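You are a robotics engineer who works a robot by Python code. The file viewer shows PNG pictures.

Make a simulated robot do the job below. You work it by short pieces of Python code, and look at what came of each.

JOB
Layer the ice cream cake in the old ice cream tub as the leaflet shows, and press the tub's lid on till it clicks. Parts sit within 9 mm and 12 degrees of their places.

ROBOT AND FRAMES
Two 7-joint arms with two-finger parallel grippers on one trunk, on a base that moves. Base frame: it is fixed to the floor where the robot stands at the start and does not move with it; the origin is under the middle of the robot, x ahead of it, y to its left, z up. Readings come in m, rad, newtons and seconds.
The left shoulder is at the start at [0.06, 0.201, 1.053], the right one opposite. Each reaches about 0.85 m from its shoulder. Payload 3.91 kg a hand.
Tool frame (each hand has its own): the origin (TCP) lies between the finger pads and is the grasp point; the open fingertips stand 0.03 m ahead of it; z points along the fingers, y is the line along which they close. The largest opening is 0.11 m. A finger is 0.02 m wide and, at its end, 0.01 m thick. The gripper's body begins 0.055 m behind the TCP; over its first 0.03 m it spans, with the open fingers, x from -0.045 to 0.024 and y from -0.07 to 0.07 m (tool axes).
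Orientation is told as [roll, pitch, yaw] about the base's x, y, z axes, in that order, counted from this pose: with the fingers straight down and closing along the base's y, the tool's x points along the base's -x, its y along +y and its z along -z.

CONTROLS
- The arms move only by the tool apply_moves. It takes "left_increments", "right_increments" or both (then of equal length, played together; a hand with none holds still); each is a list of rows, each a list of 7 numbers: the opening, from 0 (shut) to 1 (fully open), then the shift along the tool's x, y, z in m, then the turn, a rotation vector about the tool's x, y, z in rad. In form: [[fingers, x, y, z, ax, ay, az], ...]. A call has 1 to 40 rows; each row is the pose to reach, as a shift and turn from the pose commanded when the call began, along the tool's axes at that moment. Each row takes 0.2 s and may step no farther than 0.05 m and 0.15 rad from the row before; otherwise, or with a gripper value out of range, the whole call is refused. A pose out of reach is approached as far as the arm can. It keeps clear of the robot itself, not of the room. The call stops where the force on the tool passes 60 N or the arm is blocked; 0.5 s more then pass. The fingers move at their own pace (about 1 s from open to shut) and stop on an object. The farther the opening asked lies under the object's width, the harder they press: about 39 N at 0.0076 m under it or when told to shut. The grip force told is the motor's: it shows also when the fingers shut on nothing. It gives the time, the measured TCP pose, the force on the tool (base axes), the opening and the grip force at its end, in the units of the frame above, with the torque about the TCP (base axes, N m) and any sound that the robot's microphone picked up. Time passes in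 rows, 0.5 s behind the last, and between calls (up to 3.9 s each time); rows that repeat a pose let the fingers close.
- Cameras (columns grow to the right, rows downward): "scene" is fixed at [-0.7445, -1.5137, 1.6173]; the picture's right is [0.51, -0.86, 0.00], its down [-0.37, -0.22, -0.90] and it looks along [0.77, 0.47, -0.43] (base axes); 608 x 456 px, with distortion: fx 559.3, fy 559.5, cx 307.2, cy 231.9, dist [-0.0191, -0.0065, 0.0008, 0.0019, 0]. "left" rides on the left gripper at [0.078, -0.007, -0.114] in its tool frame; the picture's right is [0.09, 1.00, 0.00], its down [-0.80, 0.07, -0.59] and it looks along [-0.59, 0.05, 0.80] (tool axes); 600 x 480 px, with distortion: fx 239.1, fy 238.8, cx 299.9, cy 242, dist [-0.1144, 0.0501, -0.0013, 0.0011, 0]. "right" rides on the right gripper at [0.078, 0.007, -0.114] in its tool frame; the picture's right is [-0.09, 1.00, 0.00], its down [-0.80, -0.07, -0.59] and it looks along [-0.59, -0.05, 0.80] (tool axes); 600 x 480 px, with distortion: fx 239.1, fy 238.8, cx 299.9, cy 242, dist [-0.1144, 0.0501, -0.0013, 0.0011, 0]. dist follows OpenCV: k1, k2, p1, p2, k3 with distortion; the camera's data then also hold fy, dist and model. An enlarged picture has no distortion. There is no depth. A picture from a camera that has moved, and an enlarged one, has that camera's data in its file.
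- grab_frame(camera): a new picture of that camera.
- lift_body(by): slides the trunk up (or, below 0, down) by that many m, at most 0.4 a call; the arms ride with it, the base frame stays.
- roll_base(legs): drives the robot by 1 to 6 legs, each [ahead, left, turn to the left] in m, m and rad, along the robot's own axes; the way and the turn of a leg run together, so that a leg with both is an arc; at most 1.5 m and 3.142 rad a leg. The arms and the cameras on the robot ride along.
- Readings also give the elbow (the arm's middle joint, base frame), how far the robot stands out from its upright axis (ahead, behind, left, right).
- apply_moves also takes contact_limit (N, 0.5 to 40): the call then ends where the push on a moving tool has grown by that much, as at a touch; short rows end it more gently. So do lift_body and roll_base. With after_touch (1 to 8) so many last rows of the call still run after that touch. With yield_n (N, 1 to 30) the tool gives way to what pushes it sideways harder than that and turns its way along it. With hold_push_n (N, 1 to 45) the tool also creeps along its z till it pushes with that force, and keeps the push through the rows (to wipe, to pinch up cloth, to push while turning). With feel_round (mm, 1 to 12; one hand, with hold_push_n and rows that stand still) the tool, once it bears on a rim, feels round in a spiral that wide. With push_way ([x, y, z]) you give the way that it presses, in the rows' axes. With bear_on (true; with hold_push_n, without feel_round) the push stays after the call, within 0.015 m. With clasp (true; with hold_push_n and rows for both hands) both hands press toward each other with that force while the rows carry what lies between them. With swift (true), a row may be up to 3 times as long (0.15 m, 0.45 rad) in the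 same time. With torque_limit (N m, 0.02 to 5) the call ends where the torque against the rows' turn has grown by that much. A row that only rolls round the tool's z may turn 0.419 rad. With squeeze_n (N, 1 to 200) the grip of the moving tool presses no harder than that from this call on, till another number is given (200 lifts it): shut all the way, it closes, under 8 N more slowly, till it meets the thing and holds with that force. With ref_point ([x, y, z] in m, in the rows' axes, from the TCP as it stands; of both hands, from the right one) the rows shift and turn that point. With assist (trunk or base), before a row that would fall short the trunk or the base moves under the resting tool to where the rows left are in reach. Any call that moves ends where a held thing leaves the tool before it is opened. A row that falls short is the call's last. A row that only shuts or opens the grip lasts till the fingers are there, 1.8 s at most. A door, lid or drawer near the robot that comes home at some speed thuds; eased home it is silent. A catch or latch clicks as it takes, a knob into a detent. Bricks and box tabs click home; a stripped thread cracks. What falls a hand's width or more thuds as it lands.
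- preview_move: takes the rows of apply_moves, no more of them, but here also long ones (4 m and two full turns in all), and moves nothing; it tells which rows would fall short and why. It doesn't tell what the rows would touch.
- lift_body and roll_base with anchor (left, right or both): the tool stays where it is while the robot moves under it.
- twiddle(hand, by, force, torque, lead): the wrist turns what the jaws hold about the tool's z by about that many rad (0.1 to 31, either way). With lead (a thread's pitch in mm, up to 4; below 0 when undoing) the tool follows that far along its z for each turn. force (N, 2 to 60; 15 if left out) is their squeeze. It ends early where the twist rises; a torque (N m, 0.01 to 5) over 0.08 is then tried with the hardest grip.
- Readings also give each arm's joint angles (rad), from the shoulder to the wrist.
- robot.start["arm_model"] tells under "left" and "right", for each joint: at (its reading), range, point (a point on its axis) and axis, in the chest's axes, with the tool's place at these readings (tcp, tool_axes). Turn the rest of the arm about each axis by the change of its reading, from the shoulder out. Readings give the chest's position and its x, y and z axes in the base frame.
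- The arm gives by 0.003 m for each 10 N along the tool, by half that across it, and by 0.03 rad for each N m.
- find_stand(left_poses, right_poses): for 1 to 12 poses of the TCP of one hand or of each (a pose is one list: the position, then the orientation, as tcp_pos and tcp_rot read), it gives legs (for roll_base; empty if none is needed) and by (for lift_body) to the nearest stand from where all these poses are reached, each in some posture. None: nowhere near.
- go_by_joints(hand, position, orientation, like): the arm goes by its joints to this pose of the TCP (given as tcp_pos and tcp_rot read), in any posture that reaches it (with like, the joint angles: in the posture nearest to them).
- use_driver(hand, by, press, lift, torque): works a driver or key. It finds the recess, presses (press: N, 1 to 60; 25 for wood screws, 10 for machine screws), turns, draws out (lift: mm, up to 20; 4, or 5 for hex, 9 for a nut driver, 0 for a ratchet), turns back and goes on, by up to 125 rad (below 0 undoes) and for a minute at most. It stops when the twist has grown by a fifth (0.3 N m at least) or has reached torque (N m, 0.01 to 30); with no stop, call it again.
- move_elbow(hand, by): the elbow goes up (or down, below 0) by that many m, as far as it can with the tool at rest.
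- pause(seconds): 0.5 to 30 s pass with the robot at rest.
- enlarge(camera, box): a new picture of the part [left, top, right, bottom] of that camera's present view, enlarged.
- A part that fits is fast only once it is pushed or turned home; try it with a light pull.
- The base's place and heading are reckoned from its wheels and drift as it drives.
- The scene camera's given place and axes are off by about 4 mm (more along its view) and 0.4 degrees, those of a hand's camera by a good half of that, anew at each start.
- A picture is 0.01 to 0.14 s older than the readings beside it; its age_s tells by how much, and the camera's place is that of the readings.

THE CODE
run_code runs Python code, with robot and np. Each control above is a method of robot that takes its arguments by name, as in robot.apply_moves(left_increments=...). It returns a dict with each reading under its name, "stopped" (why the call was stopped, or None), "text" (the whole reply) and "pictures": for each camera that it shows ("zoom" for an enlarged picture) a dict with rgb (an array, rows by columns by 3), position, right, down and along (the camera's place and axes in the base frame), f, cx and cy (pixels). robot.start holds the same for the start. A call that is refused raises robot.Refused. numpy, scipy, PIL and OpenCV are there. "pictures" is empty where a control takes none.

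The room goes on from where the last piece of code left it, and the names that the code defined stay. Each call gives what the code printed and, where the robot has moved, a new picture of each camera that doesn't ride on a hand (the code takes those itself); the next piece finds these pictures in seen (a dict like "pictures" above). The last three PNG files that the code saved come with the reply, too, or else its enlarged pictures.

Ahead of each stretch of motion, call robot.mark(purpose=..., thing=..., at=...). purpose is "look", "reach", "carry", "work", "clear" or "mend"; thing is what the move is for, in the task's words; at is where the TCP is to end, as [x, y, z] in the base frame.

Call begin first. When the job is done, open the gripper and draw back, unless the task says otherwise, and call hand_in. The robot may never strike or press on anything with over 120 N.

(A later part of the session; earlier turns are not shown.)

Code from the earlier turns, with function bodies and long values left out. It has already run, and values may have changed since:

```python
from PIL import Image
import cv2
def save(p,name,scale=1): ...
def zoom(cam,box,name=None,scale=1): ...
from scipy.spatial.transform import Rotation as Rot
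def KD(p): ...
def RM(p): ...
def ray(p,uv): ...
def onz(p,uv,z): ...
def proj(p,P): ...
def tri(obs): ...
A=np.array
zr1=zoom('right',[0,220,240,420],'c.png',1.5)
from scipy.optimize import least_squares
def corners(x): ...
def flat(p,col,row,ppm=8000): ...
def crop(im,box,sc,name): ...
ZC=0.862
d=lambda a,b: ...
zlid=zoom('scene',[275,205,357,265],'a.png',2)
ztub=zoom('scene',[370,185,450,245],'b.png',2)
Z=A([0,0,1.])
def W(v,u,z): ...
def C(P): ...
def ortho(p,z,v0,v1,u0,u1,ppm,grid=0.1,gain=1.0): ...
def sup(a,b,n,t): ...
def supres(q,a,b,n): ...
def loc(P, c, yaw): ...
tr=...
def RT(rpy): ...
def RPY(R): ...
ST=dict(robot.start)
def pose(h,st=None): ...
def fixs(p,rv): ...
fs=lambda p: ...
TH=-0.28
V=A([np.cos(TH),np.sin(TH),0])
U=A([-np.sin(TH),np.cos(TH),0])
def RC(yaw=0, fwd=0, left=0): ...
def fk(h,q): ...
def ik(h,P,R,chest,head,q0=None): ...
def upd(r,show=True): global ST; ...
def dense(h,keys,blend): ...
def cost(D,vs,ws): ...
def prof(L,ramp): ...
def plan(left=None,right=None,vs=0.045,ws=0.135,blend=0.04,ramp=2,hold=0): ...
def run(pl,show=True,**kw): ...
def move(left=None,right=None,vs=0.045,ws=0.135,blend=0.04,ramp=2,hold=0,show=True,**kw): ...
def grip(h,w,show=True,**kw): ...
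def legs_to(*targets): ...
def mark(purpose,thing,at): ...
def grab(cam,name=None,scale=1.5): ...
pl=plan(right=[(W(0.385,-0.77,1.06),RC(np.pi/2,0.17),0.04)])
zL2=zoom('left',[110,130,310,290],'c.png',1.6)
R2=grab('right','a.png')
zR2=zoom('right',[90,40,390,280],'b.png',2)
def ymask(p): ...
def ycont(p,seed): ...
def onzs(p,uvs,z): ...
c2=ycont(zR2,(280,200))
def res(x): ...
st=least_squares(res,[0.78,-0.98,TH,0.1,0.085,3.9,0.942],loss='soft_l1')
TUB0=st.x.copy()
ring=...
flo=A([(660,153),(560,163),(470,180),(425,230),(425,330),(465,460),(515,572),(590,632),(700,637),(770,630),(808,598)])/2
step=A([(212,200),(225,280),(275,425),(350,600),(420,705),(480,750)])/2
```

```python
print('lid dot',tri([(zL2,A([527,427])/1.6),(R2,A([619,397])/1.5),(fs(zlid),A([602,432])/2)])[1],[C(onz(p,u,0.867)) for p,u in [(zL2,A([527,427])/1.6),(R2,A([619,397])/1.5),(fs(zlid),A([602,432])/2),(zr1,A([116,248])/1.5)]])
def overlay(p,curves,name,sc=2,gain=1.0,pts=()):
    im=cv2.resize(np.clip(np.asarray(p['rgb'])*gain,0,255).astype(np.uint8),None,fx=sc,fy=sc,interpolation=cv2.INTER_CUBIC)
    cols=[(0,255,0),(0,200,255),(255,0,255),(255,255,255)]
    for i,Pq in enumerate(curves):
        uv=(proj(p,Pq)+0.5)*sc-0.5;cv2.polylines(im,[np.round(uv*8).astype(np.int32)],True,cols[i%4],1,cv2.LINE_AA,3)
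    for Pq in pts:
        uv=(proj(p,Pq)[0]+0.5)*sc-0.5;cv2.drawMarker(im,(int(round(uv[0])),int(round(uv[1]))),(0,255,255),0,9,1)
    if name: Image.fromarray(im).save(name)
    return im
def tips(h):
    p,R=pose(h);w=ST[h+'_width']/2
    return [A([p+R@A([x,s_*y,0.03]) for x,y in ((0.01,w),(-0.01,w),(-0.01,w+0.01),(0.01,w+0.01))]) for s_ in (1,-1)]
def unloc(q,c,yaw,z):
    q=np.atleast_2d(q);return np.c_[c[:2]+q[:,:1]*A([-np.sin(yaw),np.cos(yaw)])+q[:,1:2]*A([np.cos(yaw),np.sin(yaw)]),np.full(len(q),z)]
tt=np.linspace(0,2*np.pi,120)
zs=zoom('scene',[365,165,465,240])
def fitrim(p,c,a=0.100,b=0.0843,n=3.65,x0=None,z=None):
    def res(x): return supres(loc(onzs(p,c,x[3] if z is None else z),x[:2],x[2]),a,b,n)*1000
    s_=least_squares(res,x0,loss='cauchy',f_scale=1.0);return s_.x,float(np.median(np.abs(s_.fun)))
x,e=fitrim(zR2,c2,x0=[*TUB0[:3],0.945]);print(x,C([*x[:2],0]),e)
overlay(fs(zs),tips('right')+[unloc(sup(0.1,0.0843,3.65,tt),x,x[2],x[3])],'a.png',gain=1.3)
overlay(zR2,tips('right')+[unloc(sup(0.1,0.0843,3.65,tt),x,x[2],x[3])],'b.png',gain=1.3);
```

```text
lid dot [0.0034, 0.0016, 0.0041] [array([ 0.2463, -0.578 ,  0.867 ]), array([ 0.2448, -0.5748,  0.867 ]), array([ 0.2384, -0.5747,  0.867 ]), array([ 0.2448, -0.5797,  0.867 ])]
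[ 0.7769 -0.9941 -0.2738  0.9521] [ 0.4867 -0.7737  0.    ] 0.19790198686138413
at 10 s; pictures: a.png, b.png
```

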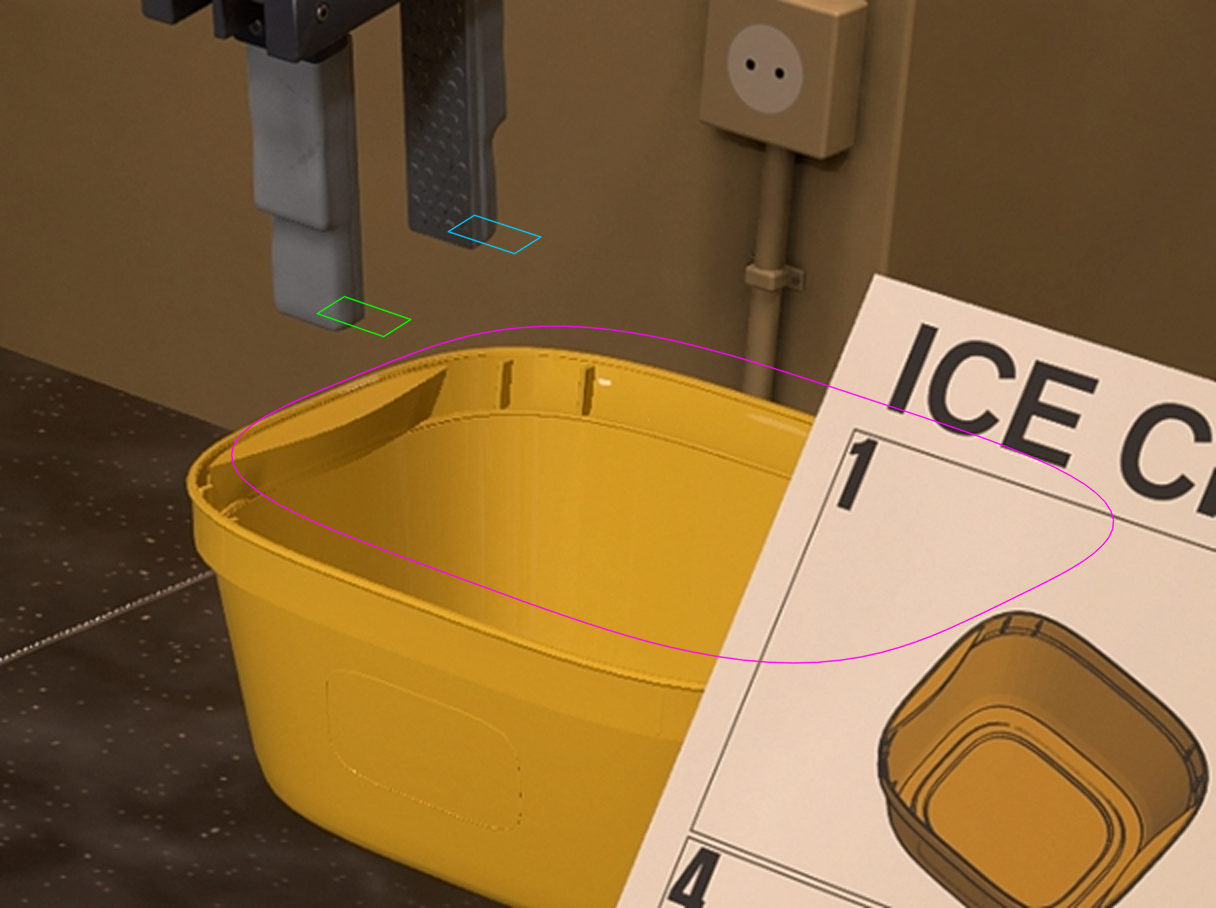

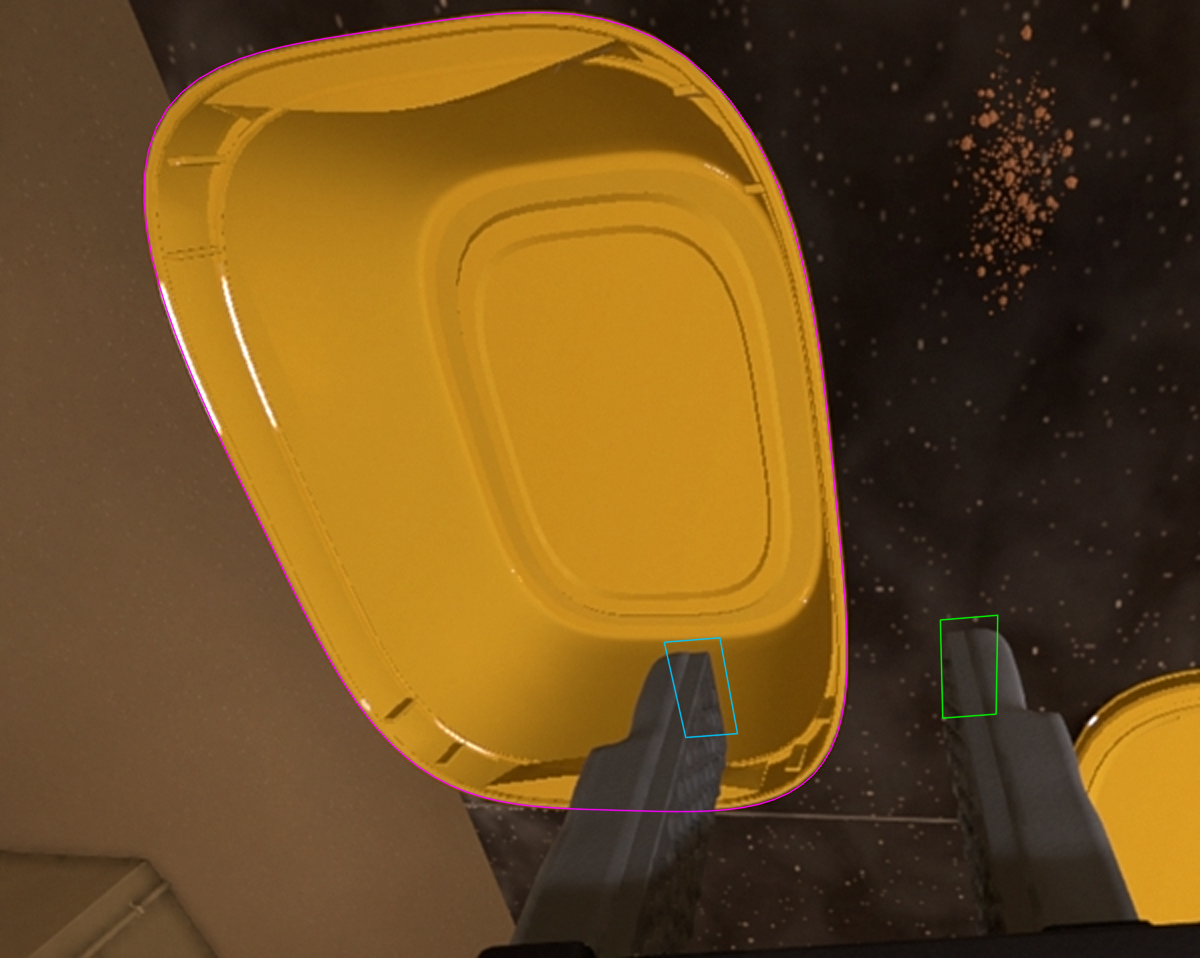

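```python
TA,TB=0.102,0.086
x,e=fitrim(zR2,c2,TA,TB,x0=[*TUB0[:3],0.945]);print(x,C([*x[:2],0]),e);TUB0=x.copy()
Pg=unloc([0,-0.0835],x,x[2],0.935)[0];print(C(Pg))
mark('reach','ice cream tub',Pg)
Rg=RC(np.pi/2+x[2]-TH,0.19)
r=move(right=[(Pg-Rg[:,2]*0.06,Rg,0.034),(Pg,Rg,0.03)],vs=0.035)
r=grip('right',0,squeeze_n=25)
zs=zoom('scene',[365,165,465,240],'a.png',2)
R3=grab('right','b.png')
```

```text
[ 0.7799 -0.9934 -0.2738  0.9477] [ 0.4893 -0.7722  0.    ] 0.20210181693178741
[ 0.4058 -0.7727  0.935 ]
t 11.1 stopped None base [-0.2874 -0.6005] -0.003 chest z 1.0535 {"right joints allow a turn about the tool's z of": [4.538, -1.745]}
  left [ 0.1402 -0.4665  1.0443] rot [-0.001  0.001  0.001] w 0.1102 g 0.1 F [0.9, -0.4, -0.1] T [0.03, 0.02, -0.01] elb [-0.12 -0.33  1.36]
  right [ 0.4064 -0.7718  0.9346] rot [-0.19   0.004  1.573] w 0.0306 g 0.2 F [1.3, -0.4, 0.1] T [0.0, -0.01, -0.02] elb [ 0.08 -0.86  1.2 ]
t 12.4 stopped None base [-0.2874 -0.6005] -0.003 chest z 1.0536 {'left_mean force': [-0.09, 0.0, 0.05], 'right_mean force': [0.39, 0.35, 0.83], "right joints allow a turn about the tool's z of": [4.538, -1.745]}
  left [ 0.1405 -0.467   1.0441] rot [-0.001  0.001  0.001] w 0.1102 g 0.0 F [0.2, 0.1, 0.4] T [0.01, 0.02, -0.01] elb [-0.12 -0.33  1.36]
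  right [ 0.4064 -0.7716  0.9364] rot [-0.204  0.003  1.576] w 0.0076 g 23.4 F [-0.1, 0.4, 2.8] T [-0.09, -0.5, 0.05] elb [ 0.07 -0.86  1.21]
at 12 s; pictures: scene, a.png, b.png
```

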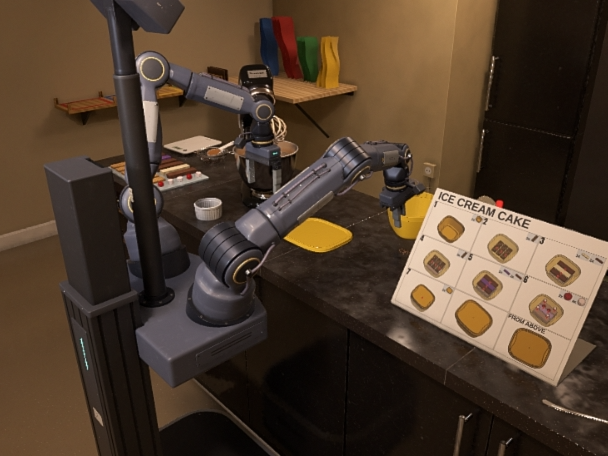

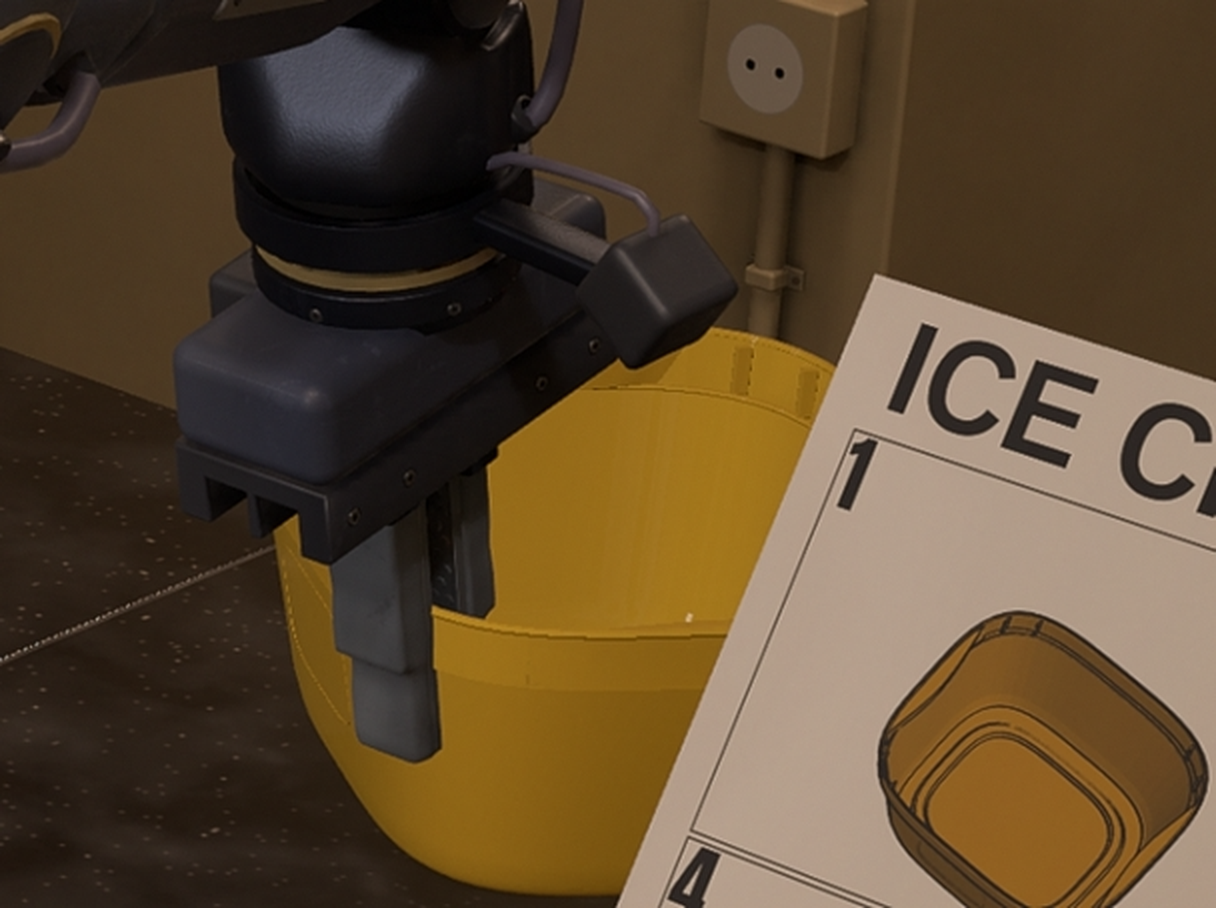

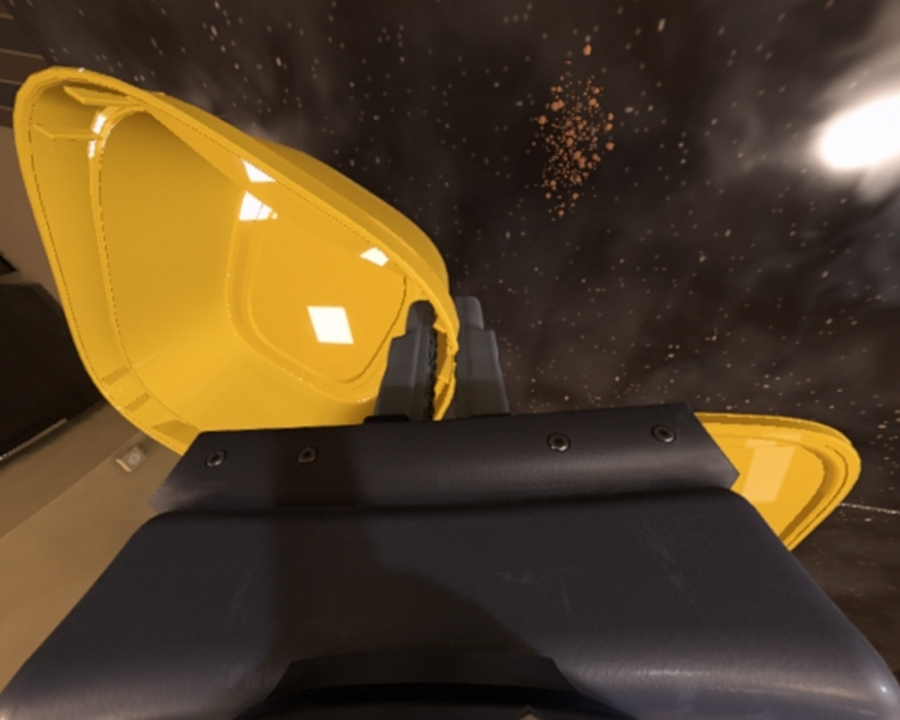

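```python
c3=ycont(R3,(170,170))
c3=c3[(c3[:,1]<275)|(c3[:,0]<118)]
rimT=np.c_[sup(TA,TB,3.65,tt),np.zeros(len(tt))]
def TM(yaw): return A([[-np.sin(yaw),np.cos(yaw),0],[np.cos(yaw),np.sin(yaw),0],[0,0,1]]).T
def fit6(p,c,x0,a=TA,b=TB):
    K,D=KD(p);n=cv2.undistortPointsIter(c.reshape(-1,1,2),K,D,None,None,(3,100,1e-9))[:,0];d_=np.c_[n,np.ones(len(n))]@RM(p)
    def res(x):
        M=Rot.from_rotvec(V*x[4]+U*x[5]).as_matrix()@TM(x[3]);o=(p['position']-x[:3])@M;dd=d_@M
        return supres((o-dd*(o[2]/dd[:,2])[:,None])[:,:2],a,b,3.65)*1000
    s_=least_squares(res,x0,loss='cauchy');return s_.x,s_.cost
pts=A([(15,110),(20,85),(55,66),(100,75),(150,97),(250,158),(350,222),(420,272),(452,315),(459,350),(450,400),(25,180),(50,265),(80,350),(115,405),(180,452)])/1.5
for y0 in (-1.2,-0.6,0,0.6,1.2):
    x6,e=fit6(R3,pts,[*W(0.49,-0.75,0.947),TH+y0,0,0]);print(C(x6[:3]),x6[3]-TH,x6[4:],e)
L3=grab('left')
zoom('left',[0,230,160,380],'a.png',1.5)
zoom('scene',[340,140,500,260],'b.png',2);
```

```text
[ 0.4438 -0.7498  0.9964] -0.9768592076727862 [-0.097   0.2481] 8.19977765242762
[ 0.5053 -0.7558  0.948 ] -0.6106497884528843 [0.0013 0.0078] 1.5106271978398917
[ 0.4862 -0.7462  0.9593] -0.06573938750964198 [0.0332 0.0738] 24.92903928330449
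[ 0.4369 -0.7475  0.9851] 0.6821838646457263 [-0.1011  0.1006] 11.081210114834747
[ 0.5065 -0.7714  0.9497] 1.0944988354036824 [0.2139 0.1022] 5.874696774156081
at 12 s; pictures: a.png, b.png
```

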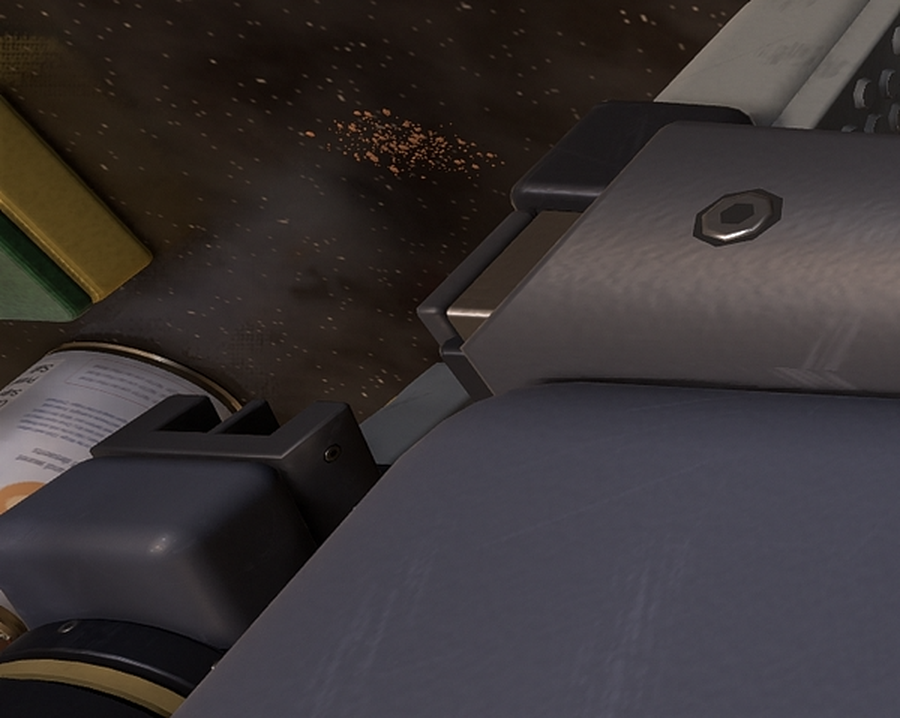

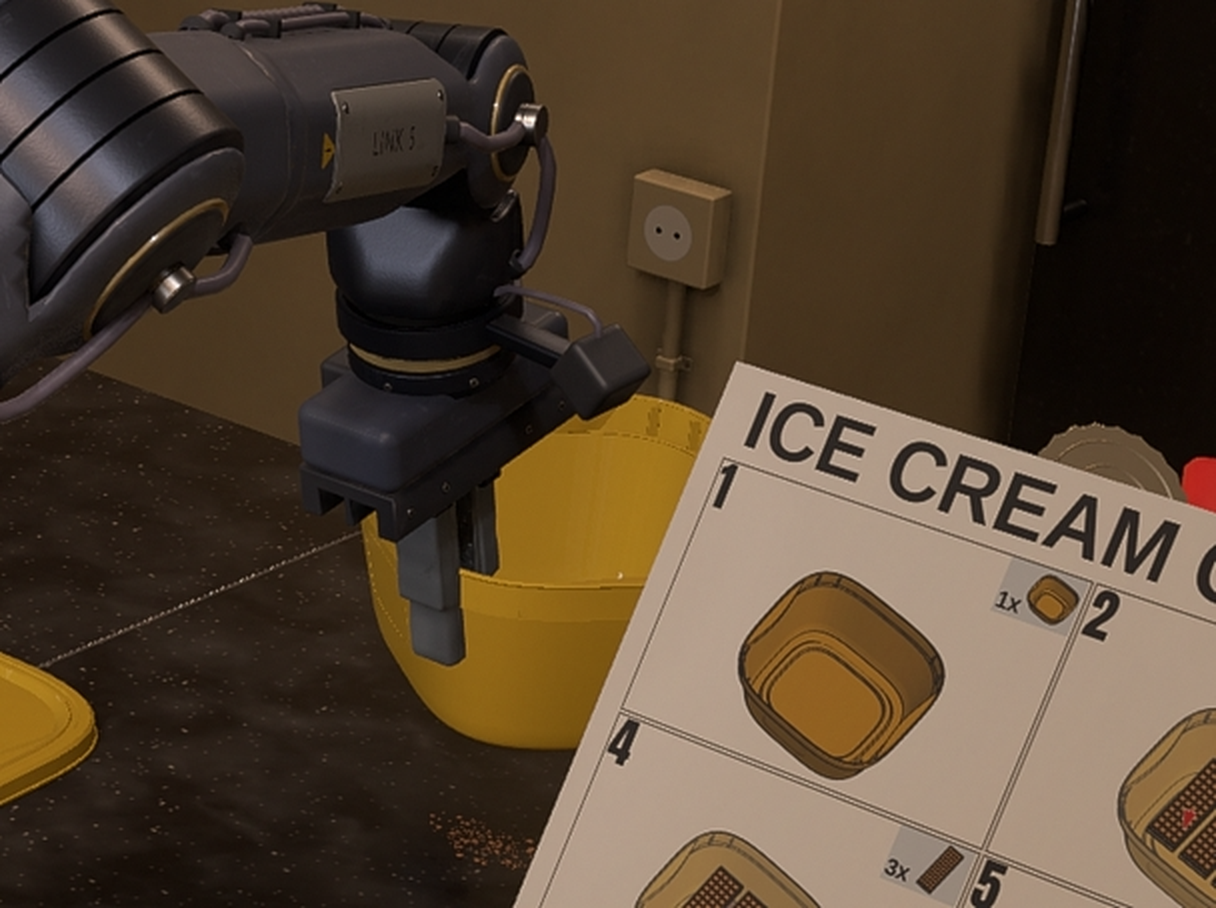

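```python
x6,e=fit6(R3,pts,[*W(0.505,-0.756,0.947),TH-0.6,0,0])
p,R=pose('right')
mark('carry','ice cream tub',W(0.055,-0.115,0.936))
r=move(right=[(p+Z*0.06-V*0.02,None,0)],vs=0.025)
R4=grab('right','a.png')
zoom('scene',[340,140,500,260],'b.png',1.6);
```

```text
t 13.9 stopped None base [-0.2874 -0.6005] -0.003 chest z 1.0533 {"right joints allow a turn about the tool's z of": [4.538, -1.745]}
  left [ 0.141 -0.467  1.044] rot [-0.001  0.001  0.001] w 0.1102 g 0.1 F [0.0, 0.7, 0.4] T [-0.02, 0.03, 0.02] elb [-0.12 -0.33  1.36]
  right [ 0.3864 -0.7736  0.9948] rot [-0.189  0.003  1.576] w 0.0067 g 32.1 F [0.7, 0.4, -1.0] T [0.01, 0.02, 0.01] elb [ 0.05 -0.87  1.24]
at 14 s; pictures: scene, a.png, b.png
```

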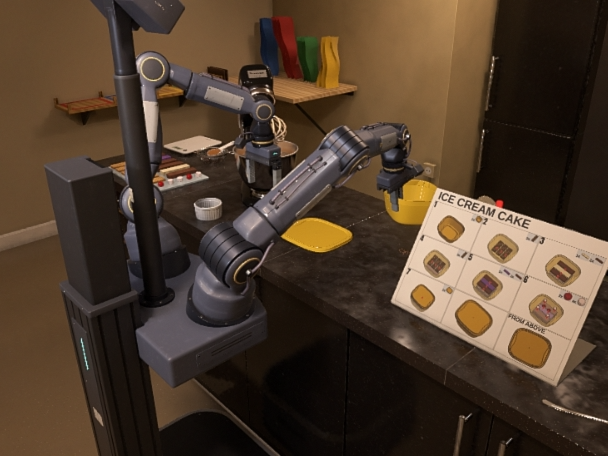

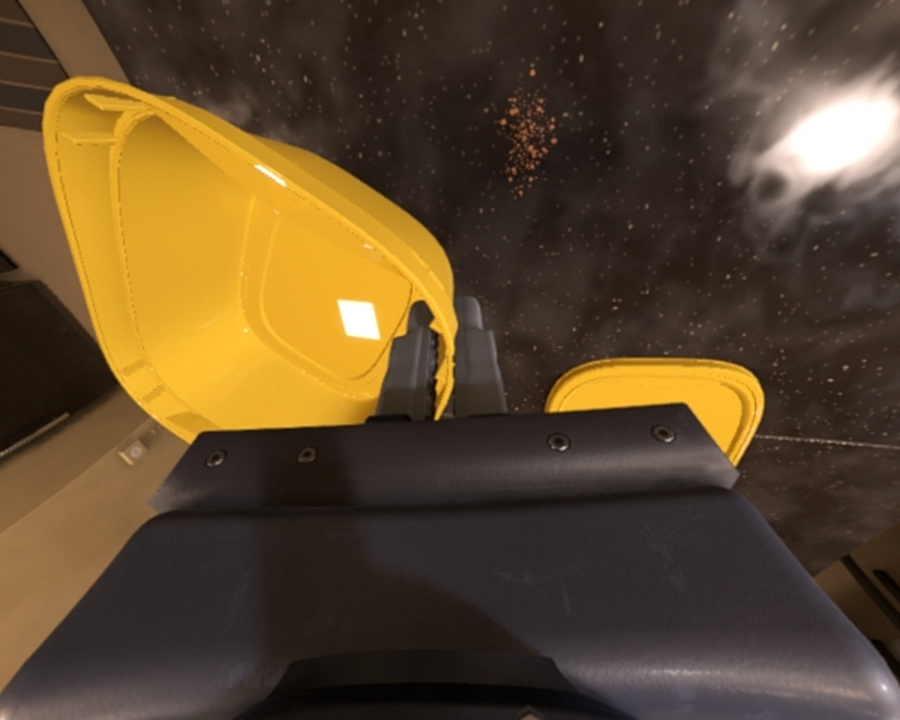

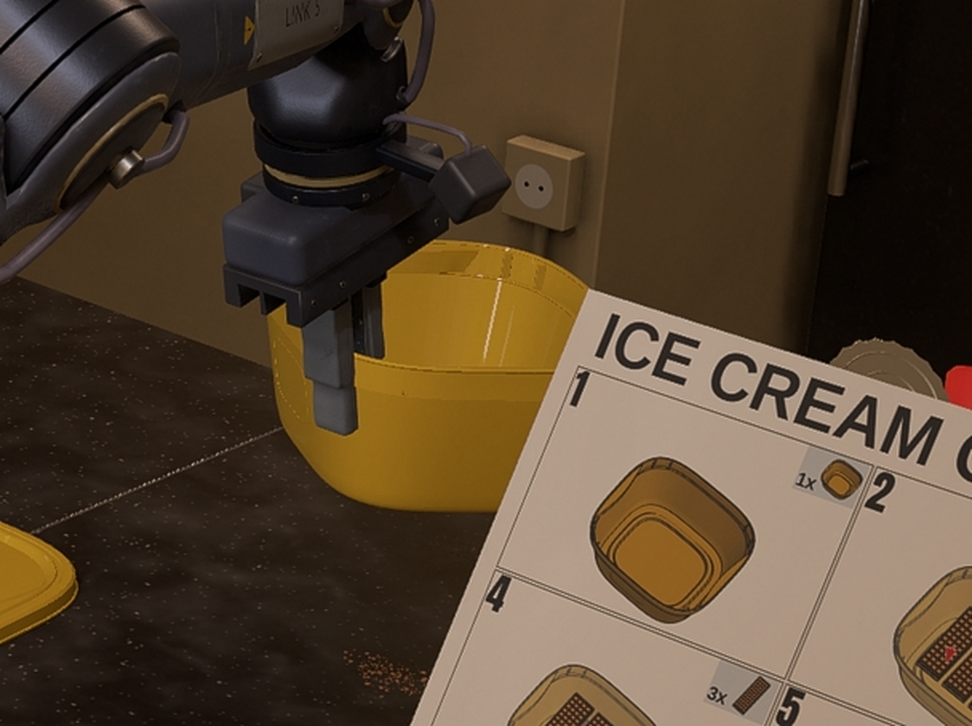

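```python
pts=A([(43,125),(48,95),(85,75),(125,83),(170,107),(260,167),(350,228),(420,277),(450,318),(456,355),(448,400),(53,190),(75,268),(100,347),(135,402),(188,442)])/1.5
x6,e=fit6(R4,pts,[*W(0.485,-0.756,0.995),TH-0.6,0,0.1]);print(C(x6[:3]),x6[3]-TH,x6[4:],e)
def hand_for_tub(x6,cen,yaw):
    p,R=pose('right');M=Rot.from_rotvec(V*x6[4]+U*x6[5]).as_matrix()@TM(x6[3]);dR=TM(yaw)@M.T
    return cen+dR@(p-x6[:3]),dR@R
Pt,Rt=hand_for_tub(x6,W(0.17,-0.71,1.035),TH);print(C(Pt),RPY(Rt))
pl=plan(right=[(Pt,Rt,0)],vs=0.04);print(robot.preview_move(**pl)['text'])
if e<4 and abs(x6[3]-TH+0.6)<0.15:
    r=run(pl);R5=grab('right','a.png');L5=grab('left','b.png')
```

```text
[ 0.4868 -0.756   0.9997] -0.6085538156093797 [0.005  0.0647] 2.531415366256783
[ 0.0982 -0.7816  1.0238] [-0.2537  0.0083  1.9042]
every row is in reach
t 16.4 stopped None base [-0.2874 -0.6005] -0.003 chest z 1.0518 {"right joints allow a turn about the tool's z of": [4.712, -1.222]}
  left [ 0.141  -0.4672  1.044 ] rot [-0.001  0.001  0.001] w 0.1102 g 0.3 F [0.0, -0.5, 0.1] T [-0.02, 0.01, -0.01] elb [-0.12 -0.34  1.37]
  right [ 0.0976 -0.7809  1.022 ] rot [-0.258  0.012  2.184] w 0.0067 g 32.1 F [0.4, 0.3, -0.7] T [-0.02, 0.04, 0.02] elb [-0.2  -0.93  1.37]
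at 16 s; pictures: scene, a.png, b.png
```

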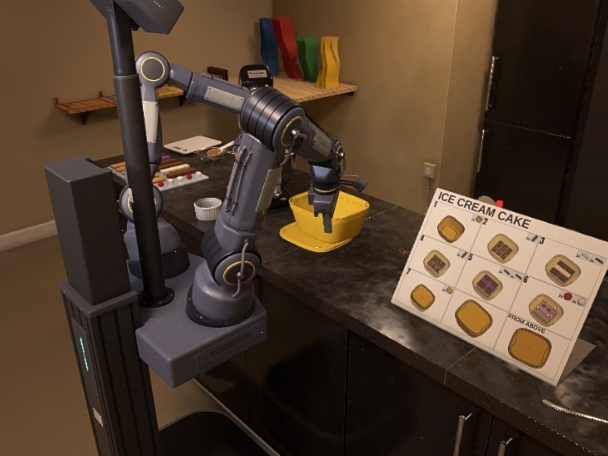

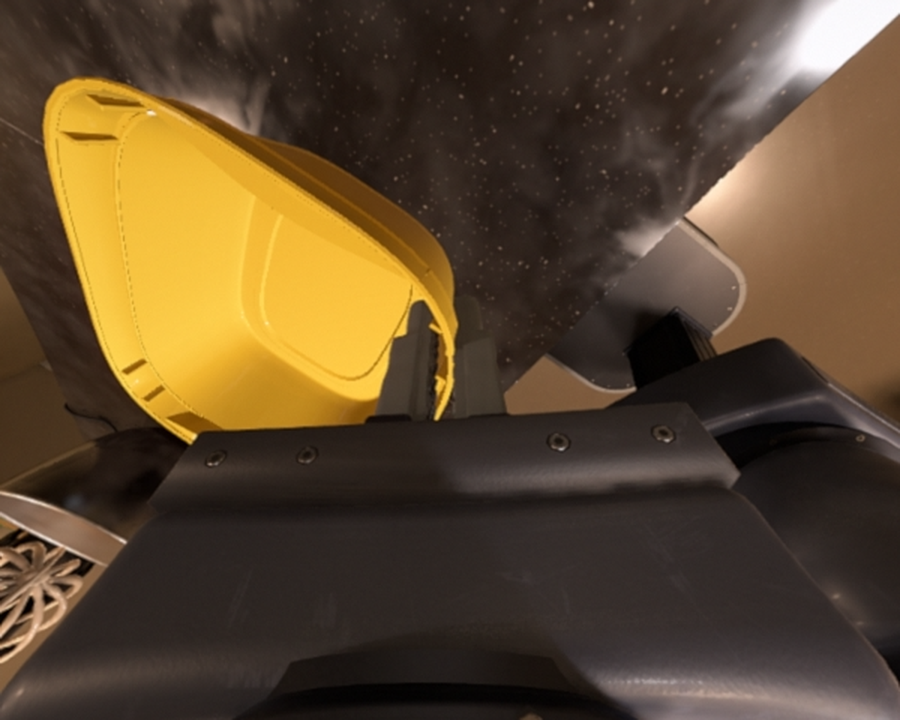

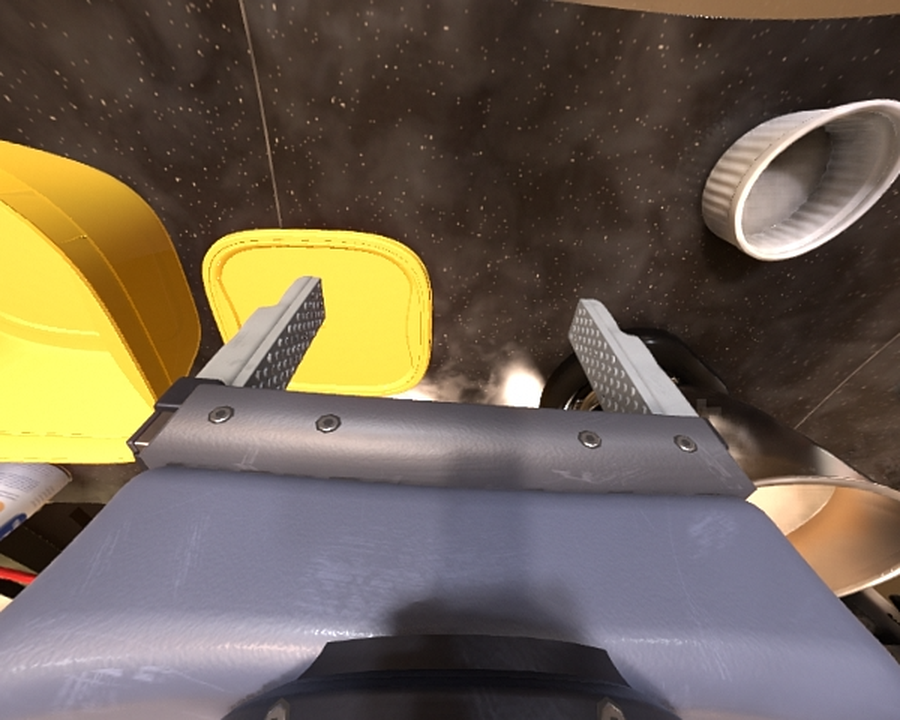

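```python
r=upd(robot.roll_base(legs=legs_to((-0.42,-0.55,0),(-0.42,-0.03,0),(-0.335,0.045,0))))
R6=grab('right','a.png');L6=grab('left','b.png')
```

```text
t 21.5 stopped None base [-0.3341  0.0566] -0.005 chest z 1.0518 {}
  left [0.0895 0.1919 1.0452] rot [-0.001  0.003 -0.004] w 0.1102 g 0.0 F [0.8, -0.2, 0.2] T [0.01, 0.04, 0.0] elb [-0.17  0.32  1.37]
  right [ 0.045  -0.1218  1.0215] rot [-0.257  0.011  2.178] w 0.0067 g 32.2 F [-0.5, -0.6, -1.1] T [-0.04, 0.04, 0.01] elb [-0.25 -0.27  1.37]
at 22 s; pictures: scene, a.png, b.png
```

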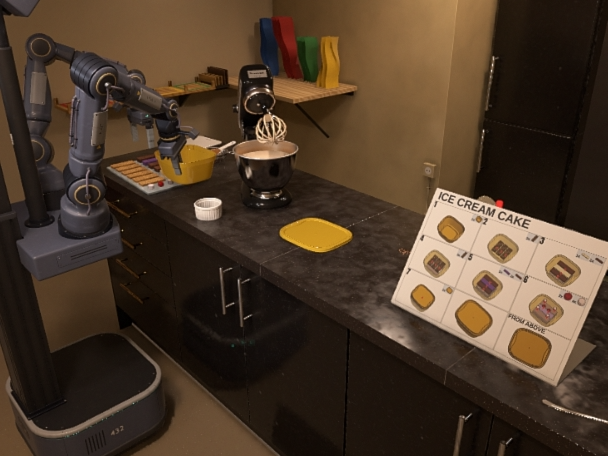

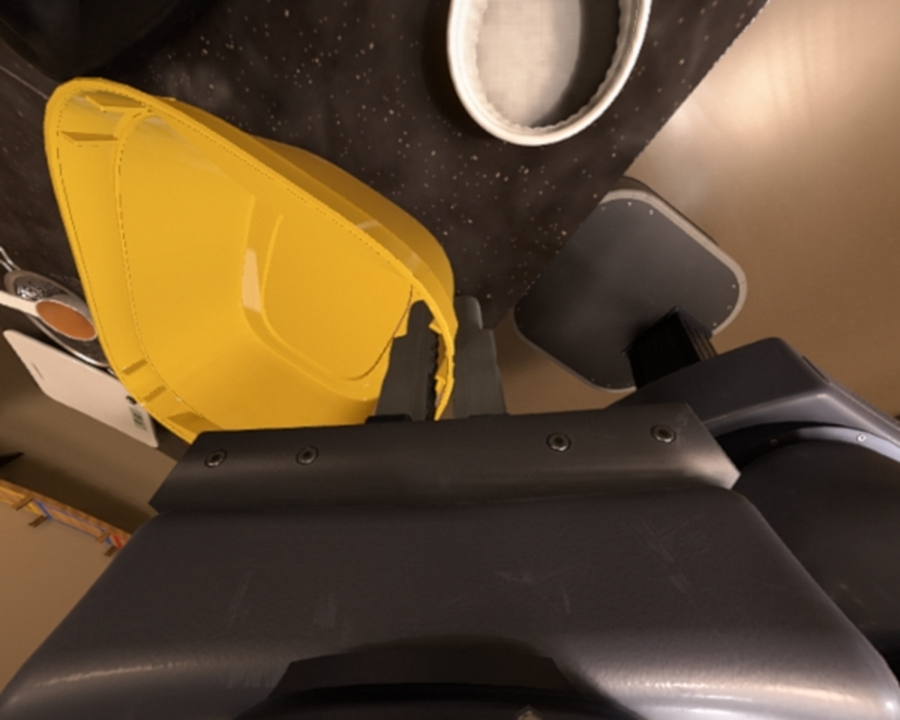

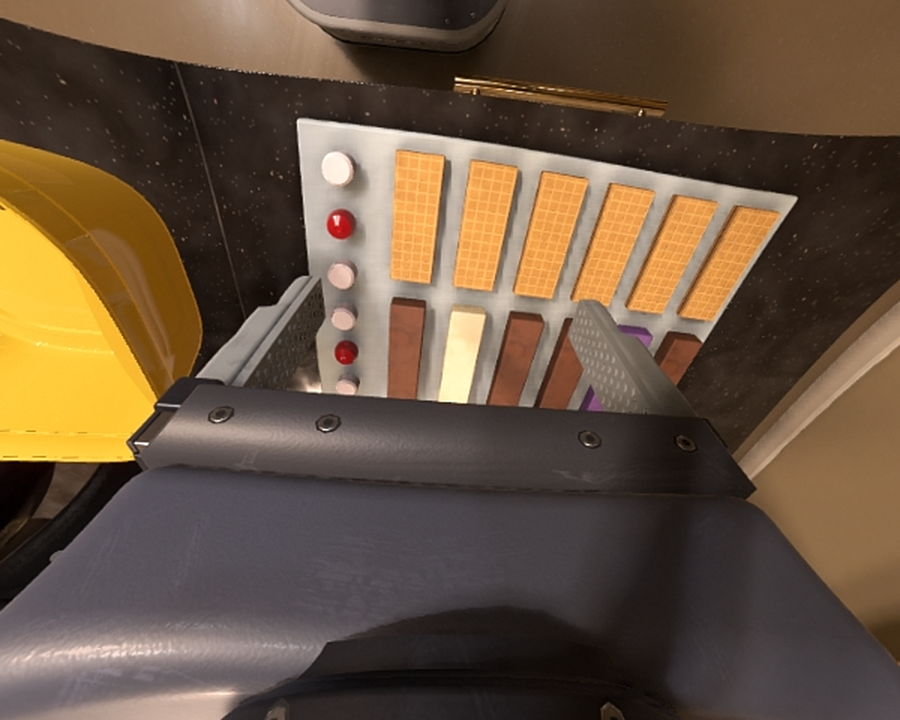

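```python
print('seam',C(onz(L6,A([176,63])/1.5,ZC)),'edge',C(onz(L6,A([700,122])/1.5,ZC)))
print('tray',C(onzs(L6,A([(297,118),(797,197),(322,390)])/1.5,ZC+0.005)))
print('ramekin',C(onzs(R6,A([(448,40),(470,115),(535,146),(610,108),(645,30)])/1.5,ZC+0.052)))
zL6=zoom('left',[180,50,400,226],'a.png',2)
Image.fromarray(ortho(L6,ZC+0.014,0.0,0.3,0.04,0.48,2700,0.02)).save('b.png')
zoom('scene',[140,120,240,225],'c.png',1.6);
```

```text
seam [0.0008 0.0037 0.862 ] edge [0.0025 0.3637 0.862 ]
tray [[0.0243 0.08   0.867 ]
 [0.0427 0.4614 0.867 ]
 [0.274  0.0684 0.867 ]]
ramekin [[ 0.121  -0.2002  0.914 ]
 [ 0.0953 -0.1791  0.914 ]
 [ 0.0578 -0.1848  0.914 ]
 [ 0.0374 -0.2169  0.914 ]
 [ 0.0446 -0.2441  0.914 ]]
at 22 s; pictures: a.png, b.png, c.png
```

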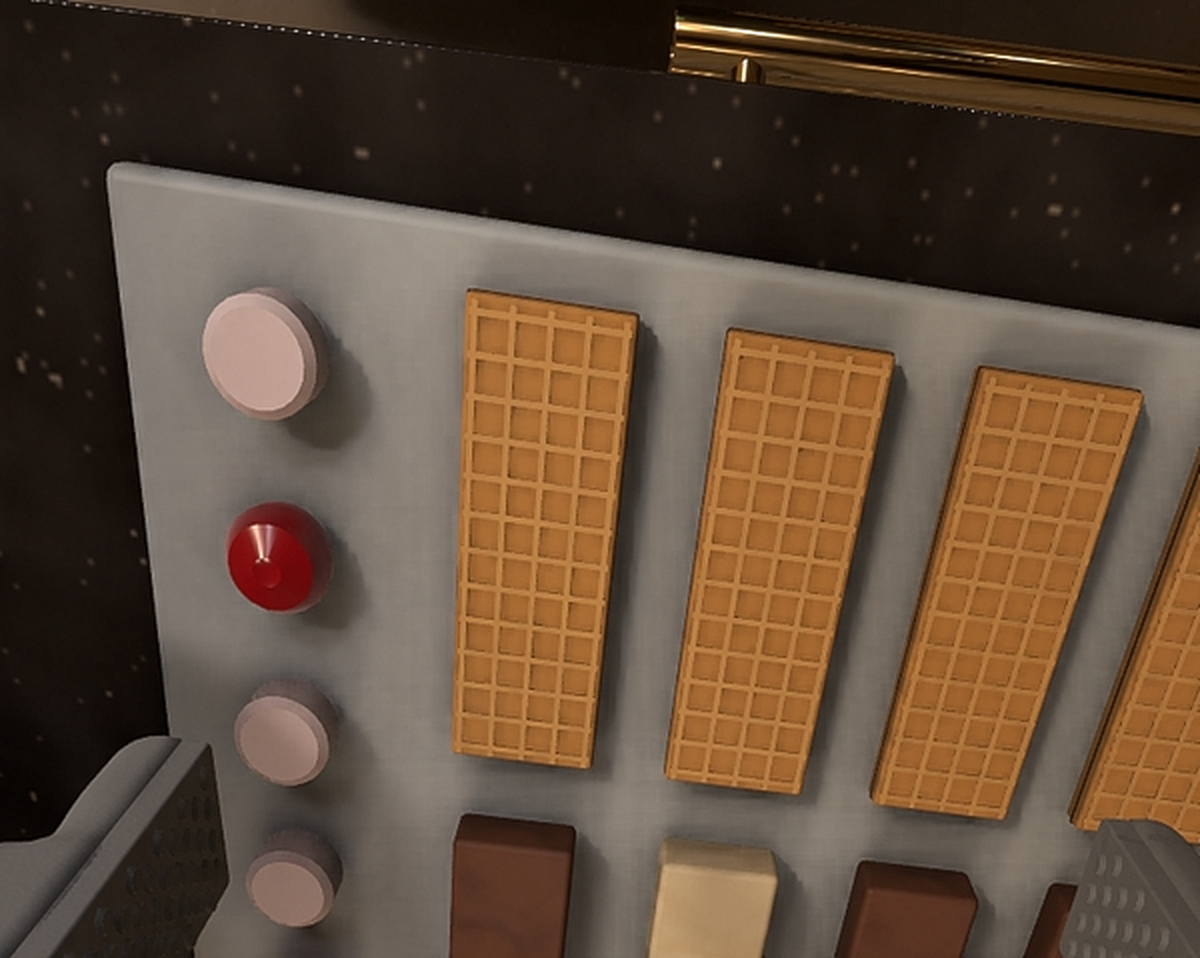

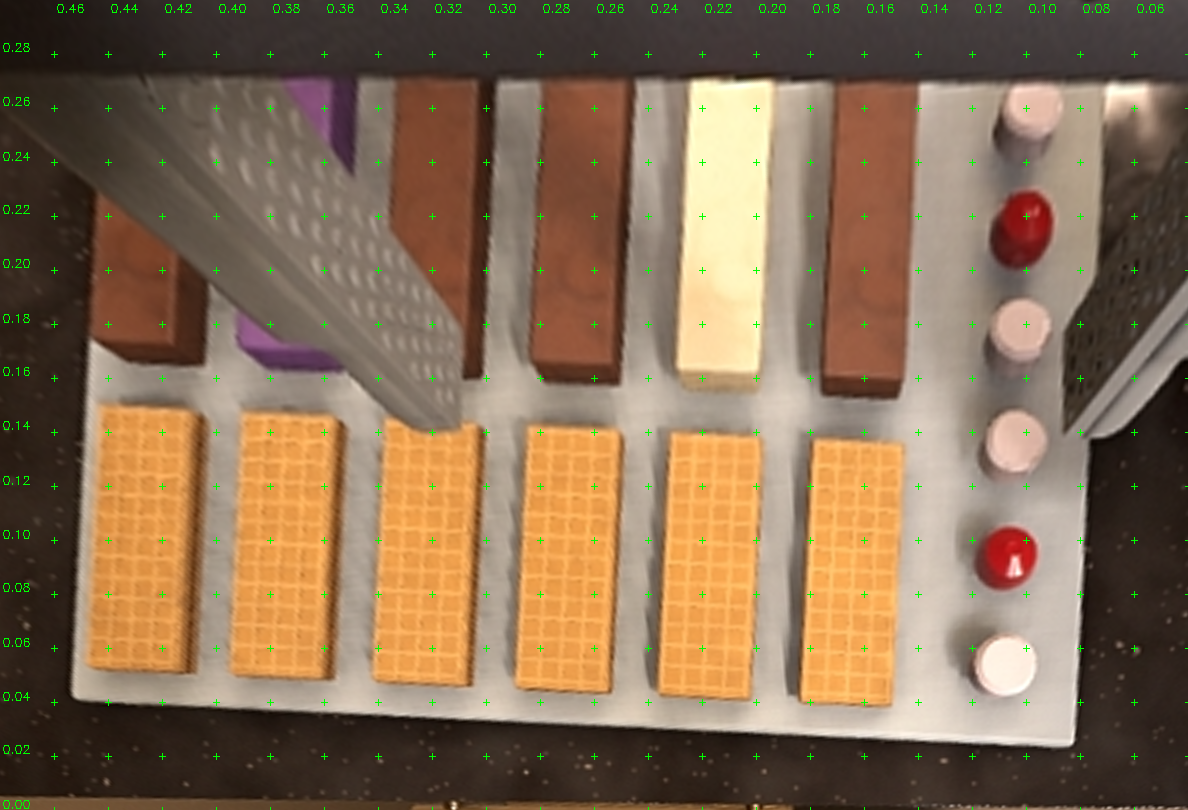

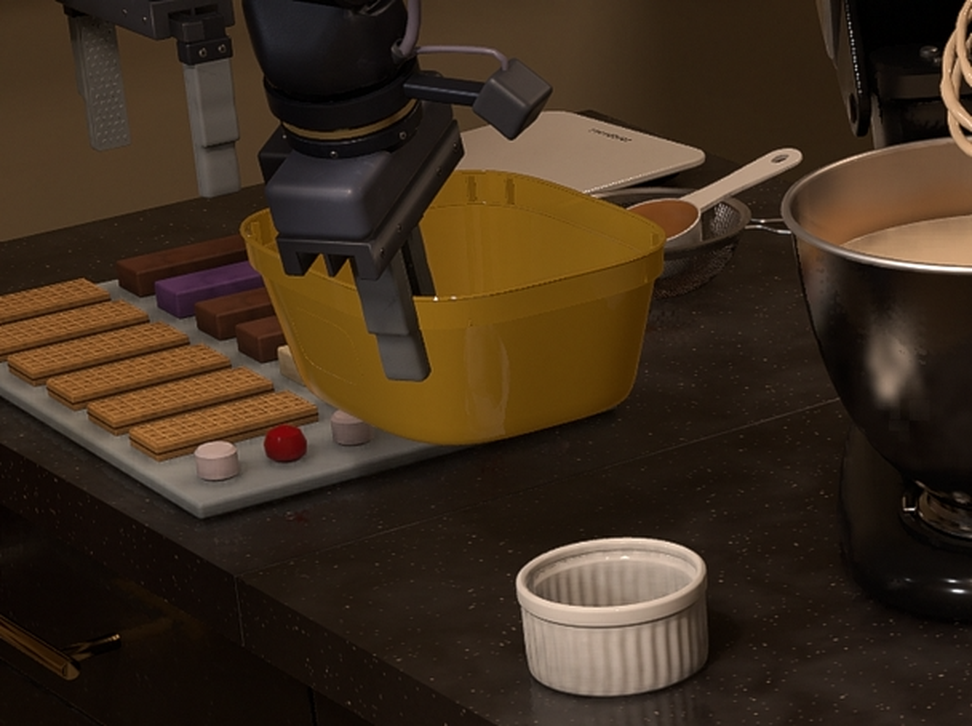

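```python
x6,e=fit6(R6,pts,[*W(0.12,-0.05,1.035),TH,0,0]);print(C(x6[:3]),x6[3]-TH,x6[4:],e)
Pt,Rt=hand_for_tub(x6,W(0.12,-0.045,0.947),TH)
mark('carry','ice cream tub',Pt)
r=move(right=[(Pt+Z*0.006,Rt,0)],vs=0.03,show=False)
r=move(right=[(Pt-Z*0.004,Rt,0)],vs=0.002,ramp=0,contact_limit=2.5)
zoom('scene',[140,140,240,225],'c.png',1.6);R7=grab('right','a.png')
```

```text
[ 0.1167 -0.0514  1.0333] -0.010326364693405587 [-0.0022 -0.0049] 2.531415366245189
t 24.6 stopped stopped in row 5 (right hand): the force on the tool changed by as much as was asked; the commanded pose now lies on the row's line, as far along as the tool got base [-0.3342  0.0564] -0.005 chest z 1.0518 {"right joints allow a turn about the tool's z of": [6.283, -1.92], 'stopped in row 5 (right hand)': "the force on the tool changed by as much as was asked; the commanded pose now lies on the row's line, as far along as the tool got"}
  left [0.088  0.1914 1.0436] rot [-0.001  0.003 -0.004] w 0.1102 g 0.1 F [-0.6, -0.7, 0.2] T [0.03, 0.02, -0.03] elb [-0.17  0.32  1.37]
  right [ 0.0503 -0.1161  0.9346] rot [-0.26   0.003  2.187] w 0.0067 g 32.0 F [0.1, -1.0, -0.1] T [0.0, -0.04, 0.02] elb [-0.18 -0.28  1.35]
at 25 s; pictures: scene, c.png, a.png
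```

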